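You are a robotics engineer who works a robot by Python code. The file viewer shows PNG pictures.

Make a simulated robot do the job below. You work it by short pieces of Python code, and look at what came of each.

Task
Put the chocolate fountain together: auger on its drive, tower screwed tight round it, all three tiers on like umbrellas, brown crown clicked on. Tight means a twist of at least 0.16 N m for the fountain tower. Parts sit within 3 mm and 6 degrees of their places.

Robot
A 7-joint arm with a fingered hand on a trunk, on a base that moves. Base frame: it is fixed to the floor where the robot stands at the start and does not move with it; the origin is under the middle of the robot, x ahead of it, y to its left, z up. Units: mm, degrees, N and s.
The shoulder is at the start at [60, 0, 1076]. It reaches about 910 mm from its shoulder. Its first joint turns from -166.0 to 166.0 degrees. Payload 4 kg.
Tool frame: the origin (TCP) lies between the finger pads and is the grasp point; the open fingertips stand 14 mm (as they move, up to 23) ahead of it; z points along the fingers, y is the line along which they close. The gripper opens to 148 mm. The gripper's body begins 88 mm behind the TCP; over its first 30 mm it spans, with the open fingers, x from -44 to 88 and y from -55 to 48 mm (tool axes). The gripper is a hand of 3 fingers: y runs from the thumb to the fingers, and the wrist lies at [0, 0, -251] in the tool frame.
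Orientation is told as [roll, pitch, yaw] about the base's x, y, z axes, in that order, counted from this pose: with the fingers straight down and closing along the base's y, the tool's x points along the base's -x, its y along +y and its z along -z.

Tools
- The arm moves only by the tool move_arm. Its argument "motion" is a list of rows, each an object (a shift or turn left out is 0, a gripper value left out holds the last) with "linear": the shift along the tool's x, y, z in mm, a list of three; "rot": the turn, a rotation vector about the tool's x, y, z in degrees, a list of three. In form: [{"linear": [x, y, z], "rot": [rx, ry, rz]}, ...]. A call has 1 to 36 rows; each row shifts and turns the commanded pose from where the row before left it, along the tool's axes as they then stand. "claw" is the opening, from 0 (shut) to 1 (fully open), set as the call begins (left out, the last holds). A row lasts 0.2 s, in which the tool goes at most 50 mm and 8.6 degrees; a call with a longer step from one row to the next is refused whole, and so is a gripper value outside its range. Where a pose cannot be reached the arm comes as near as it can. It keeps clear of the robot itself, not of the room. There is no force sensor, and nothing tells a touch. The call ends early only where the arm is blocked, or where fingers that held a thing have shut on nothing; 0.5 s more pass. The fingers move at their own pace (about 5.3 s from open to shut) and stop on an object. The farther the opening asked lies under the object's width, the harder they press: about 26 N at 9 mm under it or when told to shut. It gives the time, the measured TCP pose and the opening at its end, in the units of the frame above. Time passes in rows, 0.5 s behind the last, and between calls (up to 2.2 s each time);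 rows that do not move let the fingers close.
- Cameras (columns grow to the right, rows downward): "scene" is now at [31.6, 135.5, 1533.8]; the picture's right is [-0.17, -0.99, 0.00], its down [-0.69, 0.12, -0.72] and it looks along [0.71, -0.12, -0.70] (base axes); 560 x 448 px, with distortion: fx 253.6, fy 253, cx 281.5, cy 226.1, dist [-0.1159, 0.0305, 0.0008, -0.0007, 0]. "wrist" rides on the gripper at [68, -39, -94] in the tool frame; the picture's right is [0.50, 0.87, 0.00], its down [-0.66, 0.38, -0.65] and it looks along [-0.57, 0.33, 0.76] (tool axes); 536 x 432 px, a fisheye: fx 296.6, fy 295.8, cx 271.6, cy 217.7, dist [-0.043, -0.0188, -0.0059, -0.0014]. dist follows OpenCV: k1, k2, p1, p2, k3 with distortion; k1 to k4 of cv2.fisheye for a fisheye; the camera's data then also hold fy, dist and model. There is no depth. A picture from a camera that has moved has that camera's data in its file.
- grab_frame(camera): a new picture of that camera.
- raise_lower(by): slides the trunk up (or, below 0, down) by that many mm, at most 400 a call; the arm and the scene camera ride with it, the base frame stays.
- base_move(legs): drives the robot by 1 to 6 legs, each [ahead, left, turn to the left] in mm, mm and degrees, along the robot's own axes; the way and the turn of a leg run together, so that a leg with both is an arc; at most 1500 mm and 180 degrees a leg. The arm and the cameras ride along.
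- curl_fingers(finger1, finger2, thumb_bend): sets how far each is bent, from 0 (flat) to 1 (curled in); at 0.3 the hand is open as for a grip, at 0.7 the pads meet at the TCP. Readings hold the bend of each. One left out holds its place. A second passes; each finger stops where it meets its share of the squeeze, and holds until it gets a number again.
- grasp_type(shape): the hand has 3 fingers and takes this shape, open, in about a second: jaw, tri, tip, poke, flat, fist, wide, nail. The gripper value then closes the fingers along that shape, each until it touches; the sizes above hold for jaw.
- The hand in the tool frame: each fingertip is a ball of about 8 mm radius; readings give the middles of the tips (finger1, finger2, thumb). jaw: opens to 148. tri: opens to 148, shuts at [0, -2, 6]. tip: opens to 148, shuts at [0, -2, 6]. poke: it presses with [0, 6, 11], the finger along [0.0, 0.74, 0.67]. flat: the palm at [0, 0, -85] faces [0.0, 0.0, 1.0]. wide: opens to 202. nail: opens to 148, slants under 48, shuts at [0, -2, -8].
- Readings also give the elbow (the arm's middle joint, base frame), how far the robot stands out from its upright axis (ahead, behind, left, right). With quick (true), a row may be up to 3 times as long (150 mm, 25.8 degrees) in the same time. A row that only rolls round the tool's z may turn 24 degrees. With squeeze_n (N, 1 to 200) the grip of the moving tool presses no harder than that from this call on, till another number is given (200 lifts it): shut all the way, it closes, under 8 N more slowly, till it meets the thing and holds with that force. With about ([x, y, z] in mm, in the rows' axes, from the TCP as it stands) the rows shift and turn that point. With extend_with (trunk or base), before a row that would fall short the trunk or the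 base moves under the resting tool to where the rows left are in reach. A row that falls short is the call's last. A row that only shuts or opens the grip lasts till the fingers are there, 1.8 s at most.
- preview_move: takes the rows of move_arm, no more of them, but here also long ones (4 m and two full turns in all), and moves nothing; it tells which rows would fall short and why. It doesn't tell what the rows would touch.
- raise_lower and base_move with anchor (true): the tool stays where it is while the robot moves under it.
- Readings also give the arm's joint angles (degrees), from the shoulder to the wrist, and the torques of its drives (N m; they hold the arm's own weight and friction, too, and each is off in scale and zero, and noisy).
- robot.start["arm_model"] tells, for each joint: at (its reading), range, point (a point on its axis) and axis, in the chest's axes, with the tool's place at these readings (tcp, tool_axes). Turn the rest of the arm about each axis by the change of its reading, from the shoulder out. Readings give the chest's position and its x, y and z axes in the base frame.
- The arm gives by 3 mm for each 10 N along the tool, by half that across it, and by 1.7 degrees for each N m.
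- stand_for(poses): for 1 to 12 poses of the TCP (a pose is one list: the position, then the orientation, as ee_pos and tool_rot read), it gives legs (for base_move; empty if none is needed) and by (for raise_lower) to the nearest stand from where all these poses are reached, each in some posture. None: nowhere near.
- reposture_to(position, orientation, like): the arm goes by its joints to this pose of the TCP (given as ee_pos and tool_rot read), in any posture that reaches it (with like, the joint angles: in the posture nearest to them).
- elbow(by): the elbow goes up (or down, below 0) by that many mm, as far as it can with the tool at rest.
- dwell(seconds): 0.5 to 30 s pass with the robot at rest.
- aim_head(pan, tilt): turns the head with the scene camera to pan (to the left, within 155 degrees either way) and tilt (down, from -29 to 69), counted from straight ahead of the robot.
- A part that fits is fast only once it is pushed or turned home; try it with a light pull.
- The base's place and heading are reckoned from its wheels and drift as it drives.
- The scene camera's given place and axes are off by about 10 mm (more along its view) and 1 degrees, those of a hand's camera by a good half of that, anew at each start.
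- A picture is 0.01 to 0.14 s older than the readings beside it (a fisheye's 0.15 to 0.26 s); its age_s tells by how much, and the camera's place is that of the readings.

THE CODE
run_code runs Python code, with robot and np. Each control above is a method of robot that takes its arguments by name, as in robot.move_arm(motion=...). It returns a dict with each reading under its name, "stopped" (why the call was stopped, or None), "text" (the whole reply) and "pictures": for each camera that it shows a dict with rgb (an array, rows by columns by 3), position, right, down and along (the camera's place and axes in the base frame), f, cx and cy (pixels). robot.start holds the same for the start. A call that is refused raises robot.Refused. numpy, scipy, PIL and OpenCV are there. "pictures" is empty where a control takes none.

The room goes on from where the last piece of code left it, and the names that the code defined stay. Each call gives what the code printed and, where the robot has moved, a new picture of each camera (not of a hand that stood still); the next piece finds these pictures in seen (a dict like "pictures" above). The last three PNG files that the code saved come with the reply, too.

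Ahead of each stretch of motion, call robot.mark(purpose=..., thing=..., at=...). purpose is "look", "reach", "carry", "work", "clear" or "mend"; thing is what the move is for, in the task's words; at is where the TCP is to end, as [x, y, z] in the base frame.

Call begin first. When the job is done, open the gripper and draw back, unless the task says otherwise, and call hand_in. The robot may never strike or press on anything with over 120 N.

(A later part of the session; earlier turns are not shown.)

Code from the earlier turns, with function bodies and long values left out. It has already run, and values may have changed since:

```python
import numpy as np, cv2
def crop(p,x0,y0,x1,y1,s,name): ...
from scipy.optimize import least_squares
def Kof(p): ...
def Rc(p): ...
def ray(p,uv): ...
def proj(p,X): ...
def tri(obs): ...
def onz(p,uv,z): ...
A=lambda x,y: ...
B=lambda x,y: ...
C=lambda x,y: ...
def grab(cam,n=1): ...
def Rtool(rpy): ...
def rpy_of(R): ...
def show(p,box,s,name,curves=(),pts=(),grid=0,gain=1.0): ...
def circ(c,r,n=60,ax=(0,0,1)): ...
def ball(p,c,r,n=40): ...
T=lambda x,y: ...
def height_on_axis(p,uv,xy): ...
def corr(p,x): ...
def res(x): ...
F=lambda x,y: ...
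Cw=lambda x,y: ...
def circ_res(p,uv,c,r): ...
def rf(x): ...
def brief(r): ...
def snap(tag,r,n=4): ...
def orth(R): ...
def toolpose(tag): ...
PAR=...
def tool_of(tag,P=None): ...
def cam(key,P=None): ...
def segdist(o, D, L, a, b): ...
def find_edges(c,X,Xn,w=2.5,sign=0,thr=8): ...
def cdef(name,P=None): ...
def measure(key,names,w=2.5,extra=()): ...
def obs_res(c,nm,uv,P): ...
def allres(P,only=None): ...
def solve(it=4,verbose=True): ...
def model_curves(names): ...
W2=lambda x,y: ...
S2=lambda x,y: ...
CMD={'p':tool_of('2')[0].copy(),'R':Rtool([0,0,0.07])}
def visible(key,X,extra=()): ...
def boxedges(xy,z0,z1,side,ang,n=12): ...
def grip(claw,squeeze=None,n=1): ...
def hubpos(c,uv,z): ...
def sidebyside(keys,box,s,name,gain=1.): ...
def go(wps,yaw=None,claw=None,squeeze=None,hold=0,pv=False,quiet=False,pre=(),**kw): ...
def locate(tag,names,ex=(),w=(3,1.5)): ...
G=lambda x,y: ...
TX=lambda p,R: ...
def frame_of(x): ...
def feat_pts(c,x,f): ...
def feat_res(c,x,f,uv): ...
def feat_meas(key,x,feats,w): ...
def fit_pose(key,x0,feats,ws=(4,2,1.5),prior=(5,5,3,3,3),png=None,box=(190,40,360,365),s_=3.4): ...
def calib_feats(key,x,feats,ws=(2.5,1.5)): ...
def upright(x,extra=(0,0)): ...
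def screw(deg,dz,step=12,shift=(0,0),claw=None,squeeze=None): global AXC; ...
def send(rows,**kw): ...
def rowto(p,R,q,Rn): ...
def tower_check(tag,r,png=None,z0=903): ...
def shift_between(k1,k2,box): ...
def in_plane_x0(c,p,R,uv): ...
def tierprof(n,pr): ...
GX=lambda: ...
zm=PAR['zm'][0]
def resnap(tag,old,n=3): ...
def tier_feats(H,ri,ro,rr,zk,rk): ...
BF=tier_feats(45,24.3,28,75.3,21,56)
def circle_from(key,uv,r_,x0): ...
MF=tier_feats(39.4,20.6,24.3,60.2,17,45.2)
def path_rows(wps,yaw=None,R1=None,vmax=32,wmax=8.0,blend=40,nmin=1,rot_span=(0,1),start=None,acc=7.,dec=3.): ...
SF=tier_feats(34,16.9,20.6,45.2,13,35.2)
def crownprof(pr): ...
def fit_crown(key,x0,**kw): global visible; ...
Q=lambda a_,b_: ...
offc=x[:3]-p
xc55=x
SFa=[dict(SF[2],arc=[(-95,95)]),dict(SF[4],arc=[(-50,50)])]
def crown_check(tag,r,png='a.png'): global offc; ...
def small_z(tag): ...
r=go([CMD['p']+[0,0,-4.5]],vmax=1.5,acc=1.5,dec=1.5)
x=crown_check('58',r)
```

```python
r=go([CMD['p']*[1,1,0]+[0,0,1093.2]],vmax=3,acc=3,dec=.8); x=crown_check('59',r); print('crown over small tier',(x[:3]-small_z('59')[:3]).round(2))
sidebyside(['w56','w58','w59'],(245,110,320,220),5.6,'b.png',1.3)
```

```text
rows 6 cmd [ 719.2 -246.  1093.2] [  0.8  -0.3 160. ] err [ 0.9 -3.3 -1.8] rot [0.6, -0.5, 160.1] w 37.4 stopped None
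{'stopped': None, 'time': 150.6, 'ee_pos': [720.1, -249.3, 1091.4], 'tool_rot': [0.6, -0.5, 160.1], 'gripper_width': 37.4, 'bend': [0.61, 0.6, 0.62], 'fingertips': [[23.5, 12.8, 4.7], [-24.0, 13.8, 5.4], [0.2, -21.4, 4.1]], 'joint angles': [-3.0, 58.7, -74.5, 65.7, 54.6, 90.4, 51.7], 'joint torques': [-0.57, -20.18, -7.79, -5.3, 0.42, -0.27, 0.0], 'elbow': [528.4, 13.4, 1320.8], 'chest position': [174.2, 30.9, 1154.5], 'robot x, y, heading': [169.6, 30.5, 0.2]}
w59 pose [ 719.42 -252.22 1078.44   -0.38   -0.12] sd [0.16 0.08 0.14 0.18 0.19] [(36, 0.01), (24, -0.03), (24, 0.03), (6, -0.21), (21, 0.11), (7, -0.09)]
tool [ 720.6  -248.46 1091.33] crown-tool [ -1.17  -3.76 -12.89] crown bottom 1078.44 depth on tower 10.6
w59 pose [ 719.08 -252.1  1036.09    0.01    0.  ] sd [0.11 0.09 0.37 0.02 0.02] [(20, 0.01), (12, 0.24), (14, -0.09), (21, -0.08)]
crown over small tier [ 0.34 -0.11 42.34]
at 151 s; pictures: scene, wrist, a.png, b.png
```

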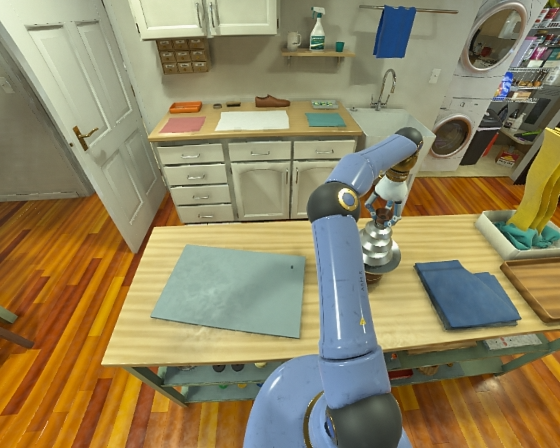

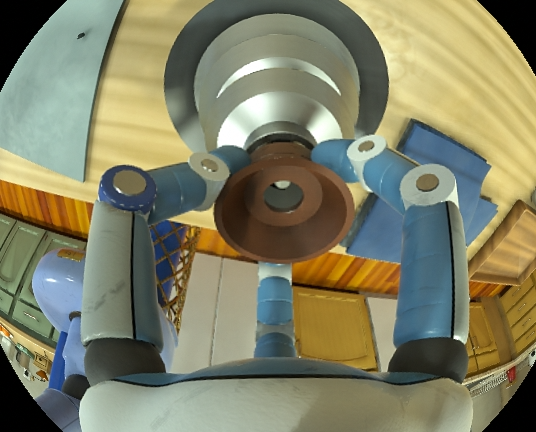

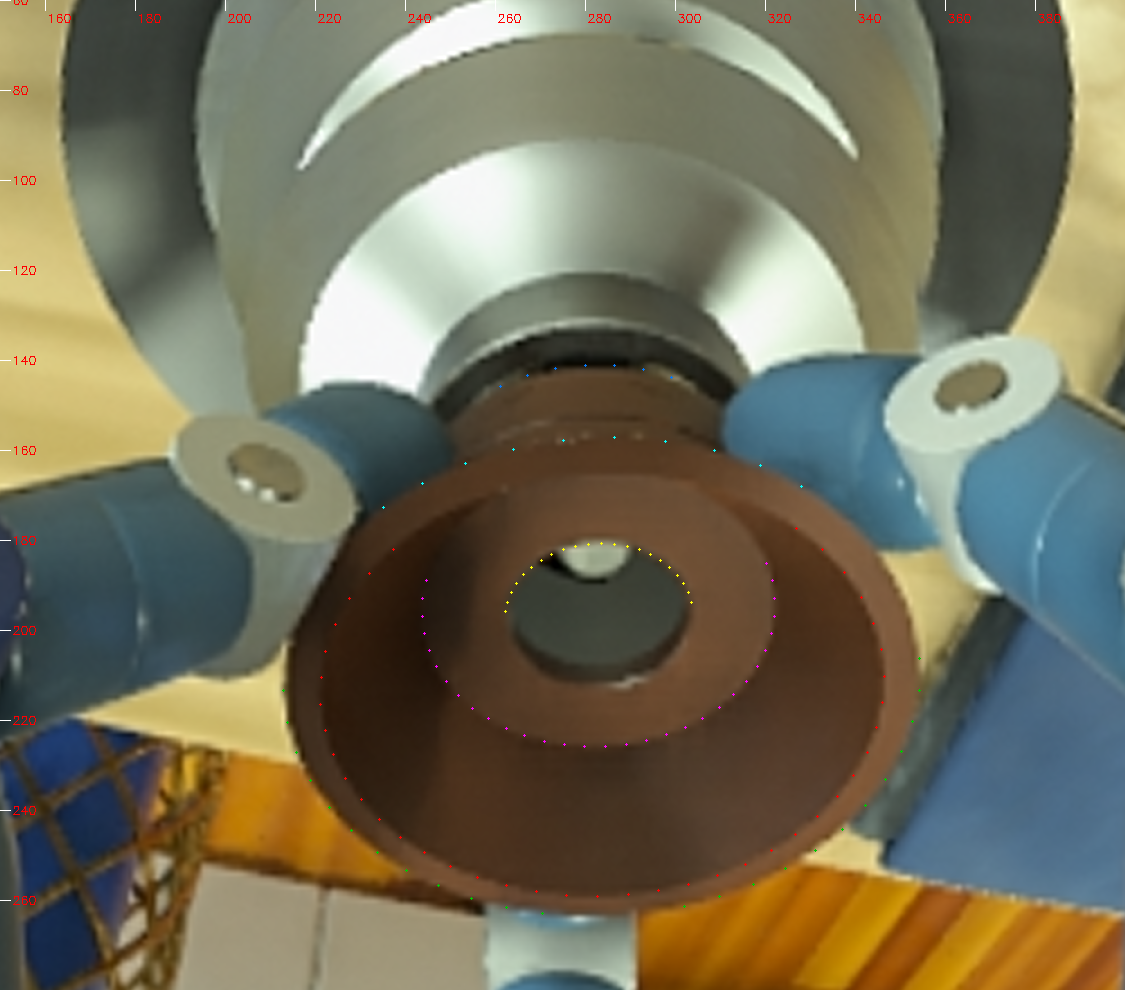

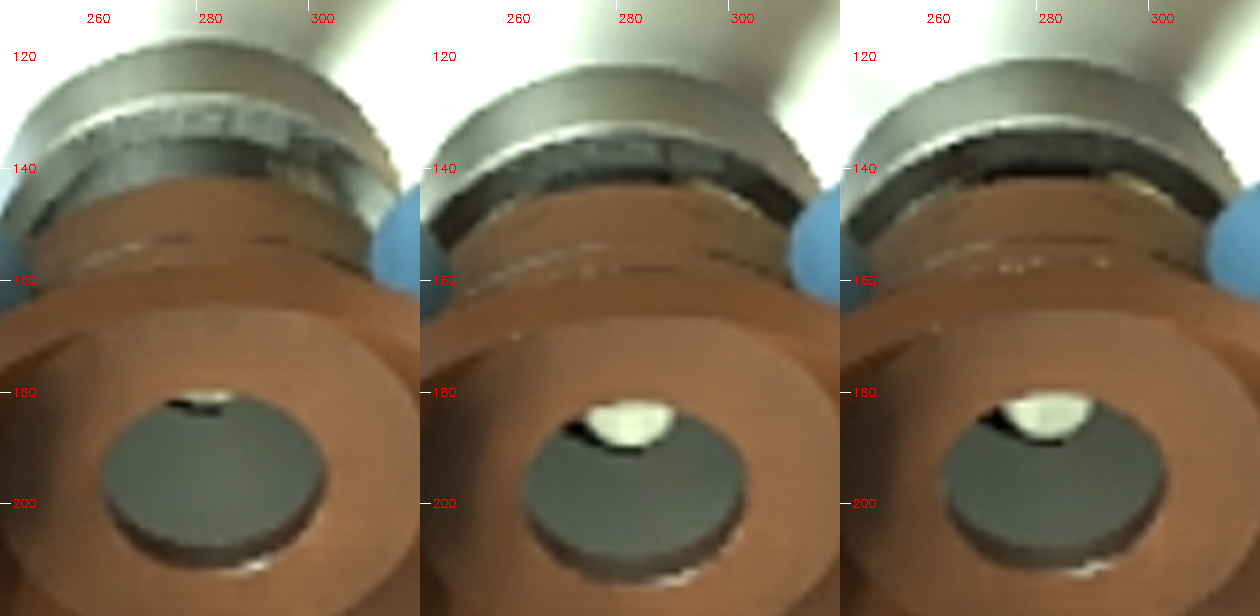

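```python
robot.mark(purpose='clear',thing='brown crown',at=[610,-50,1175])
r=go([CMD['p']+[0,-.3,-2.7]],claw=0.62,hold=7,vmax=3,acc=3,dec=3,quiet=True); x=crown_check('60',r); print('crown over small tier',(x[:3]-small_z('60')[:3]).round(2))
assert r['gripper_width']>80
r=go([CMD['p']*[1,1,0]+[0,0,1175],[610,-50,1175]],claw=1,blend=35,vmax=26,dec=5); snap('61',r,6)
c=cam('s61'); g=np.array([718.2,-251.3])
show(c,(330,195,415,295),10,'b.png')
zt0=1089
show(c,(330,195,415,295),10,'c.png',[circ(np.r_[g,z],rr,70) for z,rr in[(zm+PAR['F.rim'][0],105.4),(zt0-123-29.5+1.5,75.3),(zt0-79-24+1.5,60.2),(zt0-35-18.5+1.5,45.1),(zt0-11.5+29,28.6)]])
```

```text
rows 8 cmd [ 719.2 -246.3 1090.5] [  0.8  -0.3 160. ] err [ 1.  -2.9  0.8] rot [0.7, -0.4, 159.9] w 90.7 stopped None
w60 pose [ 719.04 -252.17 1078.06   -0.18    0.04] sd [0.15 0.08 0.13 0.19 0.18] [(40, 0.0), (24, 0.01), (25, 0.09), (6, -0.1), (22, -0.02), (6, -0.09)]
tool [ 720.7  -248.37 1091.22] crown-tool [ -1.66  -3.8  -13.17] crown bottom 1078.06 depth on tower 10.9
w60 pose [ 718.82 -252.05 1035.79    0.      0.01] sd [0.12 0.1  0.38 0.02 0.02] [(24, 0.15), (12, 0.18), (15, -0.08), (16, -0.17)]
crown over small tier [ 0.23 -0.12 42.27]
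rows 15 cmd [ 610.  -50. 1175.] [  0.8  -0.3 160. ] err [ 2.2 -2.2  1.2] rot [0.7, -0.4, 159.9] w 147.0 stopped None
{'stopped': None, 'time': 155.7, 'ee_pos': [612.2, -52.2, 1176.2], 'tool_rot': [0.7, -0.4, 159.9], 'gripper_width': 147.0, 'bend': [0.3, 0.3, 0.31], 'fingertips': [[71.2, 41.3, 6.5], [-71.4, 40.2, 6.5], [-0.3, -82.3, 6.0]], 'joint angles': [-53.0, 43.9, -101.5, 101.1, 42.1, 89.8, 57.1], 'joint torques': [0.21, -8.98, -5.91, -4.97, 0.0, 0.05, -0.02], 'elbow': [397.0, 192.6, 1402.5], 'chest position': [173.9, 31.2, 1155.0], 'robot x, y, heading': [169.7, 30.5, 0.2]}
at 156 s; pictures: scene, wrist, a.png, b.png, c.png
```

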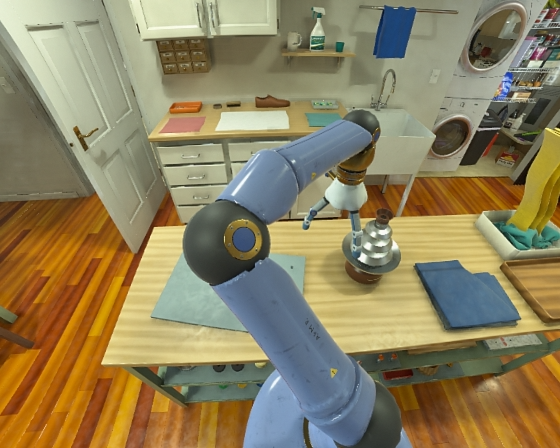

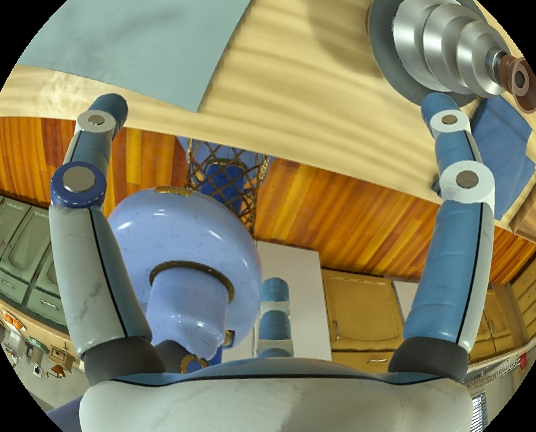

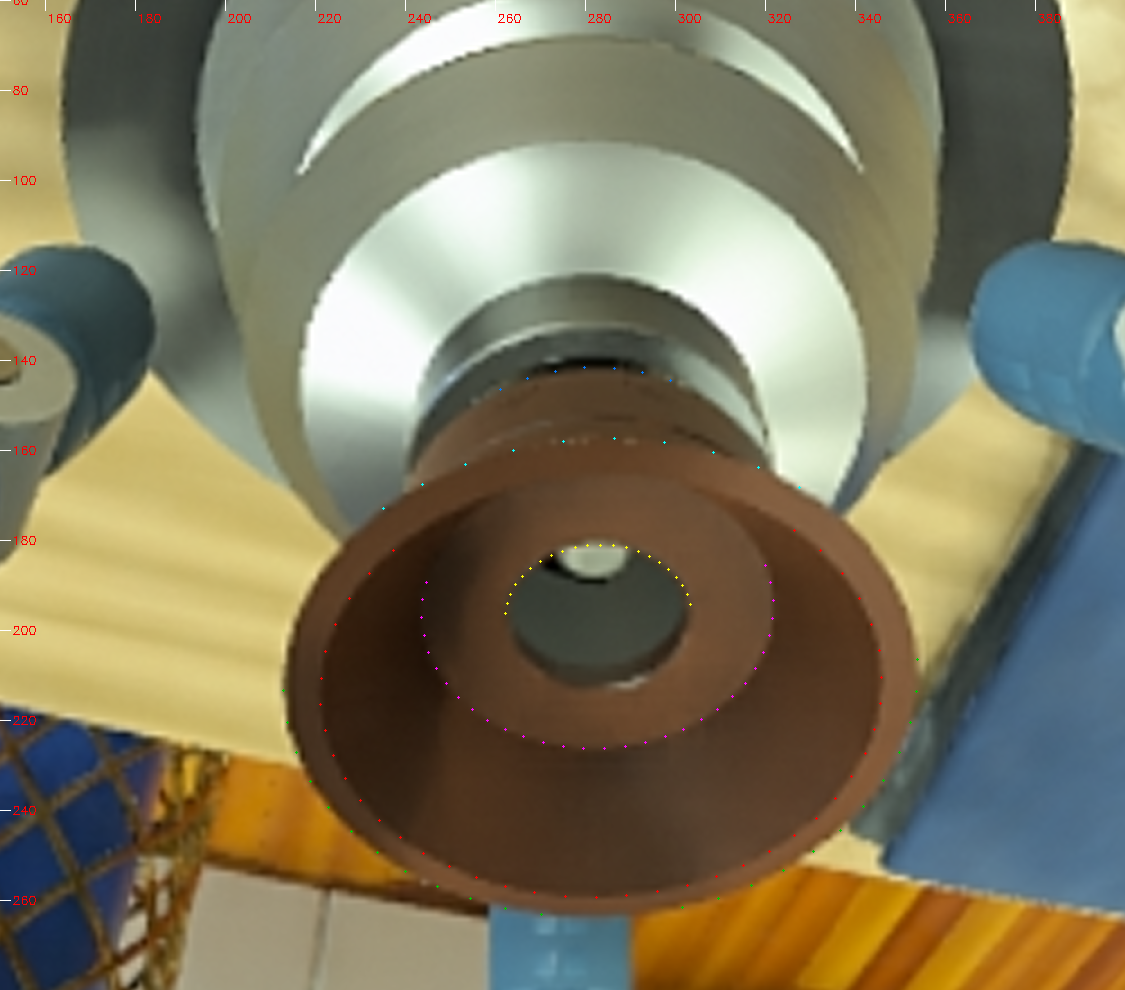

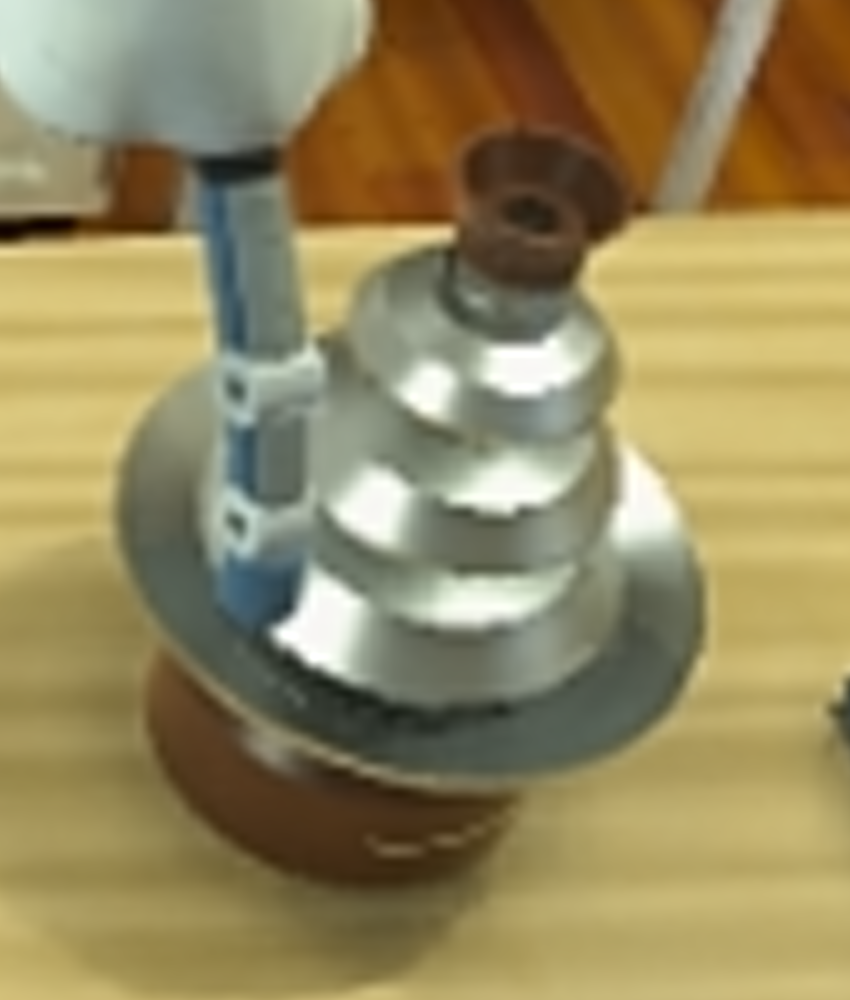

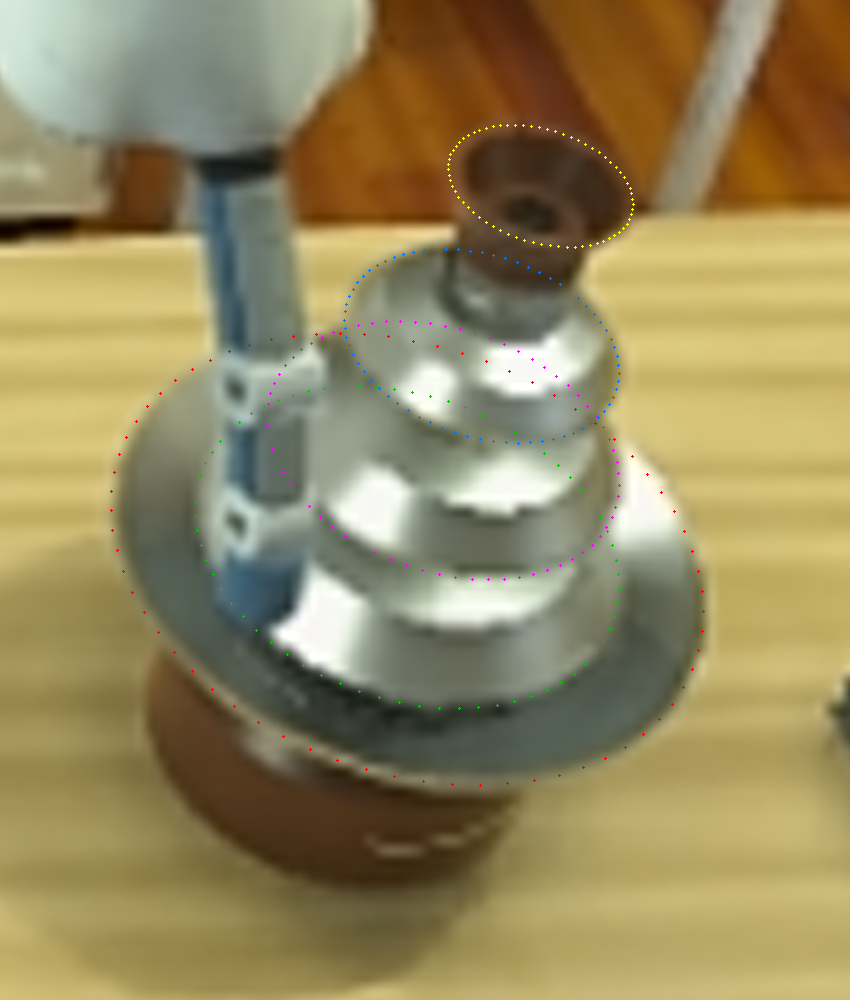

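```python
g=np.array([717.5,-251.8]); c=cam('w61')
parts={'bowl':([dict(k='c',z=0,r=105.4,arc=[(-70,70)])],zm+PAR['F.rim'][0]),
 'large':([dict(BF[3],arc=[(-75,75)]),dict(BF[2],arc=[(-55,55)])],zt0-123-29.5),'middle':([dict(MF[3],arc=[(-80,80)]),dict(MF[2],arc=[(-60,60)])],zt0-79-24),
 'small':([dict(SF[3],arc=[(-90,90)]),dict(SF[2],arc=[(-90,90)]),dict(SF[4],arc=[(-60,60)])],zt0-35-18.5)}
cv=[]
for n_,(fs,z) in parts.items():
    x=fit_pose('w61',np.r_[g,z,0,0],fs,ws=(2.5,1.5),prior=(.1,.1,3,.5,.5)); print(n_,'height off seat',round(x[2]-z,1))
    cv+=[feat_pts(c,np.r_[g,z,0,0],dict(f,arc=[(-100,100)]))[0] for f in fs]
show(c,(360,0,536,125),7,'a.png',cv+[circ(np.r_[g,zt0+17.5],28.6)])
print('auger tip z',height_on_axis(cam('w50'),(190+530/6,100+651/6),[719.6,-251.12]),'expected',902+PAR['aug.top'][0].round(1))
```

```text
w61 pose [ 717.56 -251.82  940.81    0.19   -0.06] sd [0.13 0.1  1.51 0.53 0.5 ] [(12, -0.32)]
bowl height off seat 4.4
w61 pose [ 717.56 -251.82  940.47    0.41    0.08] sd [0.12 0.1  0.92 0.49 0.49] [(14, -0.34), (10, 0.16)]
large height off seat 4.0
w61 pose [ 717.55 -251.81  989.62    1.3    -0.02] sd [0.12 0.1  0.67 0.55 0.49] [(16, -0.28), (14, 0.02)]
middle height off seat 3.6
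w61 pose [ 718.26 -251.81 1035.24    0.28   -0.09] sd [0.21 0.1  0.49 0.47 0.49] [(20, -0.17), (18, -0.52), (16, 0.38)]
small height off seat -0.3
auger tip z [ 719.7 -251.4 1081.1] expected 1080.0
at 156 s; pictures: a.png
```

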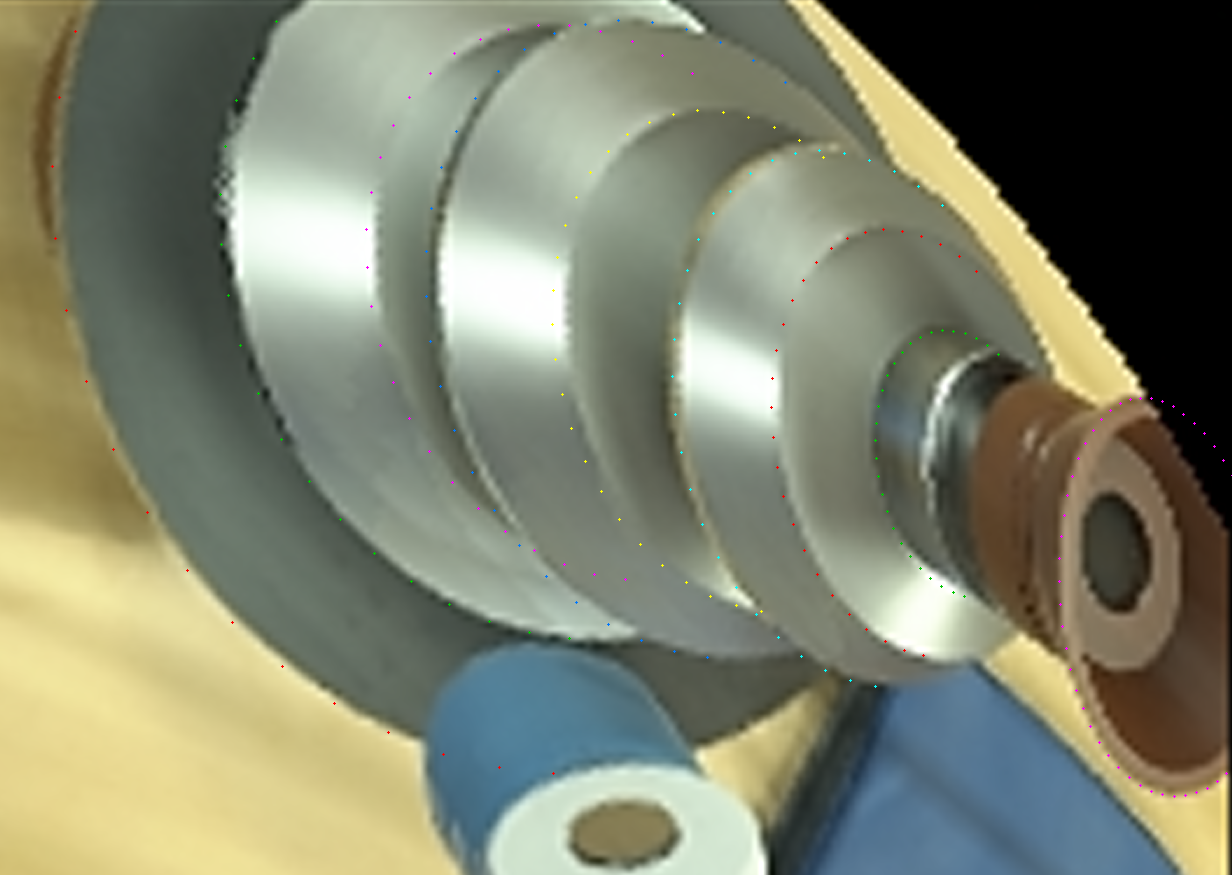

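```python
keys=['w61','w60','w55','w51','s52','s61']
defs={'bowl':(105.4,zm+PAR['F.rim'][0]),'large':(75.3,zt0-123-29.5+1.5),'middle':(60.2,zt0-79-24+1.5),'small':(45.1,zt0-35-18.5+1.5),'crown':(28.6,zt0+17.7),'top':(13.,zt0)}
M={}
for k in keys:
    gg=np.array([719.2,-251.3]) if k in('w60','w55','w51') else g
    for n_,(rr,z) in defs.items():
        if n_=='crown' and k not in('w61','w60'): continue
        if n_=='top' and k!='w51': continue
        arc={'bowl':[(-110,110)],'large':[(-60,60)],'middle':[(-60,60)],'small':[(-75,75)],'crown':[(60,300)],'top':[(-180,175)]}[n_]
        uv=feat_meas(k,np.r_[gg,z,0,0],[dict(k='c',z=0,r=rr,arc=arc)],2.2)[0]
        if len(uv)>4: M[k,n_]=uv
tiers=['large','middle','small']
def f(y):
    out=[y[15:]/np.tile([1.2,1.2,1.2,.12,.12,.12],len(keys))]+[y[5*i:5*i+2]/.5 for i in range(3)]
    for j,k in enumerate(keys):
        P=dict(PAR); P['d.'+k]=y[15+6*j:21+6*j]; c=cam(k,P)
        for n_,(rr,z) in defs.items():
            if (k,n_) in M:
                x=np.r_[718.4,-251.5,z,0,0]
                if n_ in tiers: x=x+y[5*tiers.index(n_):5*tiers.index(n_)+5]
                r_=feat_res(c,x,dict(k='c',z=0,r=rr),M[k,n_]); out.append(r_/.6)
    return np.concatenate(out)
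s=least_squares(f,np.zeros(15+6*len(keys)),loss='soft_l1'); sd=np.sqrt(np.diag(np.linalg.inv(s.jac.T@s.jac)))
for i,n_ in enumerate(tiers): print(n_,'dx dy dz tilt',s.x[5*i:5*i+5].round(2),'+-',sd[5*i:5*i+5].round(2))
print('cloth',shift_between('s3','s61',(410,255,520,330)),'mat',shift_between('s55','s61',(146,290,200,326)))
```

```text
large dx dy dz tilt [-0.24 -0.31  2.29  0.27 -0.34] +- [0.17 0.16 1.04 0.8  0.91]
middle dx dy dz tilt [ 0.15 -0.35  1.47 -0.56 -1.3 ] +- [0.22 0.24 1.22 1.09 1.29]
small dx dy dz tilt [ 0.32  0.65 -0.98 -1.58 -3.49] +- [0.22 0.22 0.69 1.08 1.14]
cloth (array([0.04, 0.01]), 0.998) mat (array([-0.44,  0.07]), 0.967)
at 156 s; pictures: none, as the robot has not moved
```

Request:
hand_in()

```text
Handed in.
```

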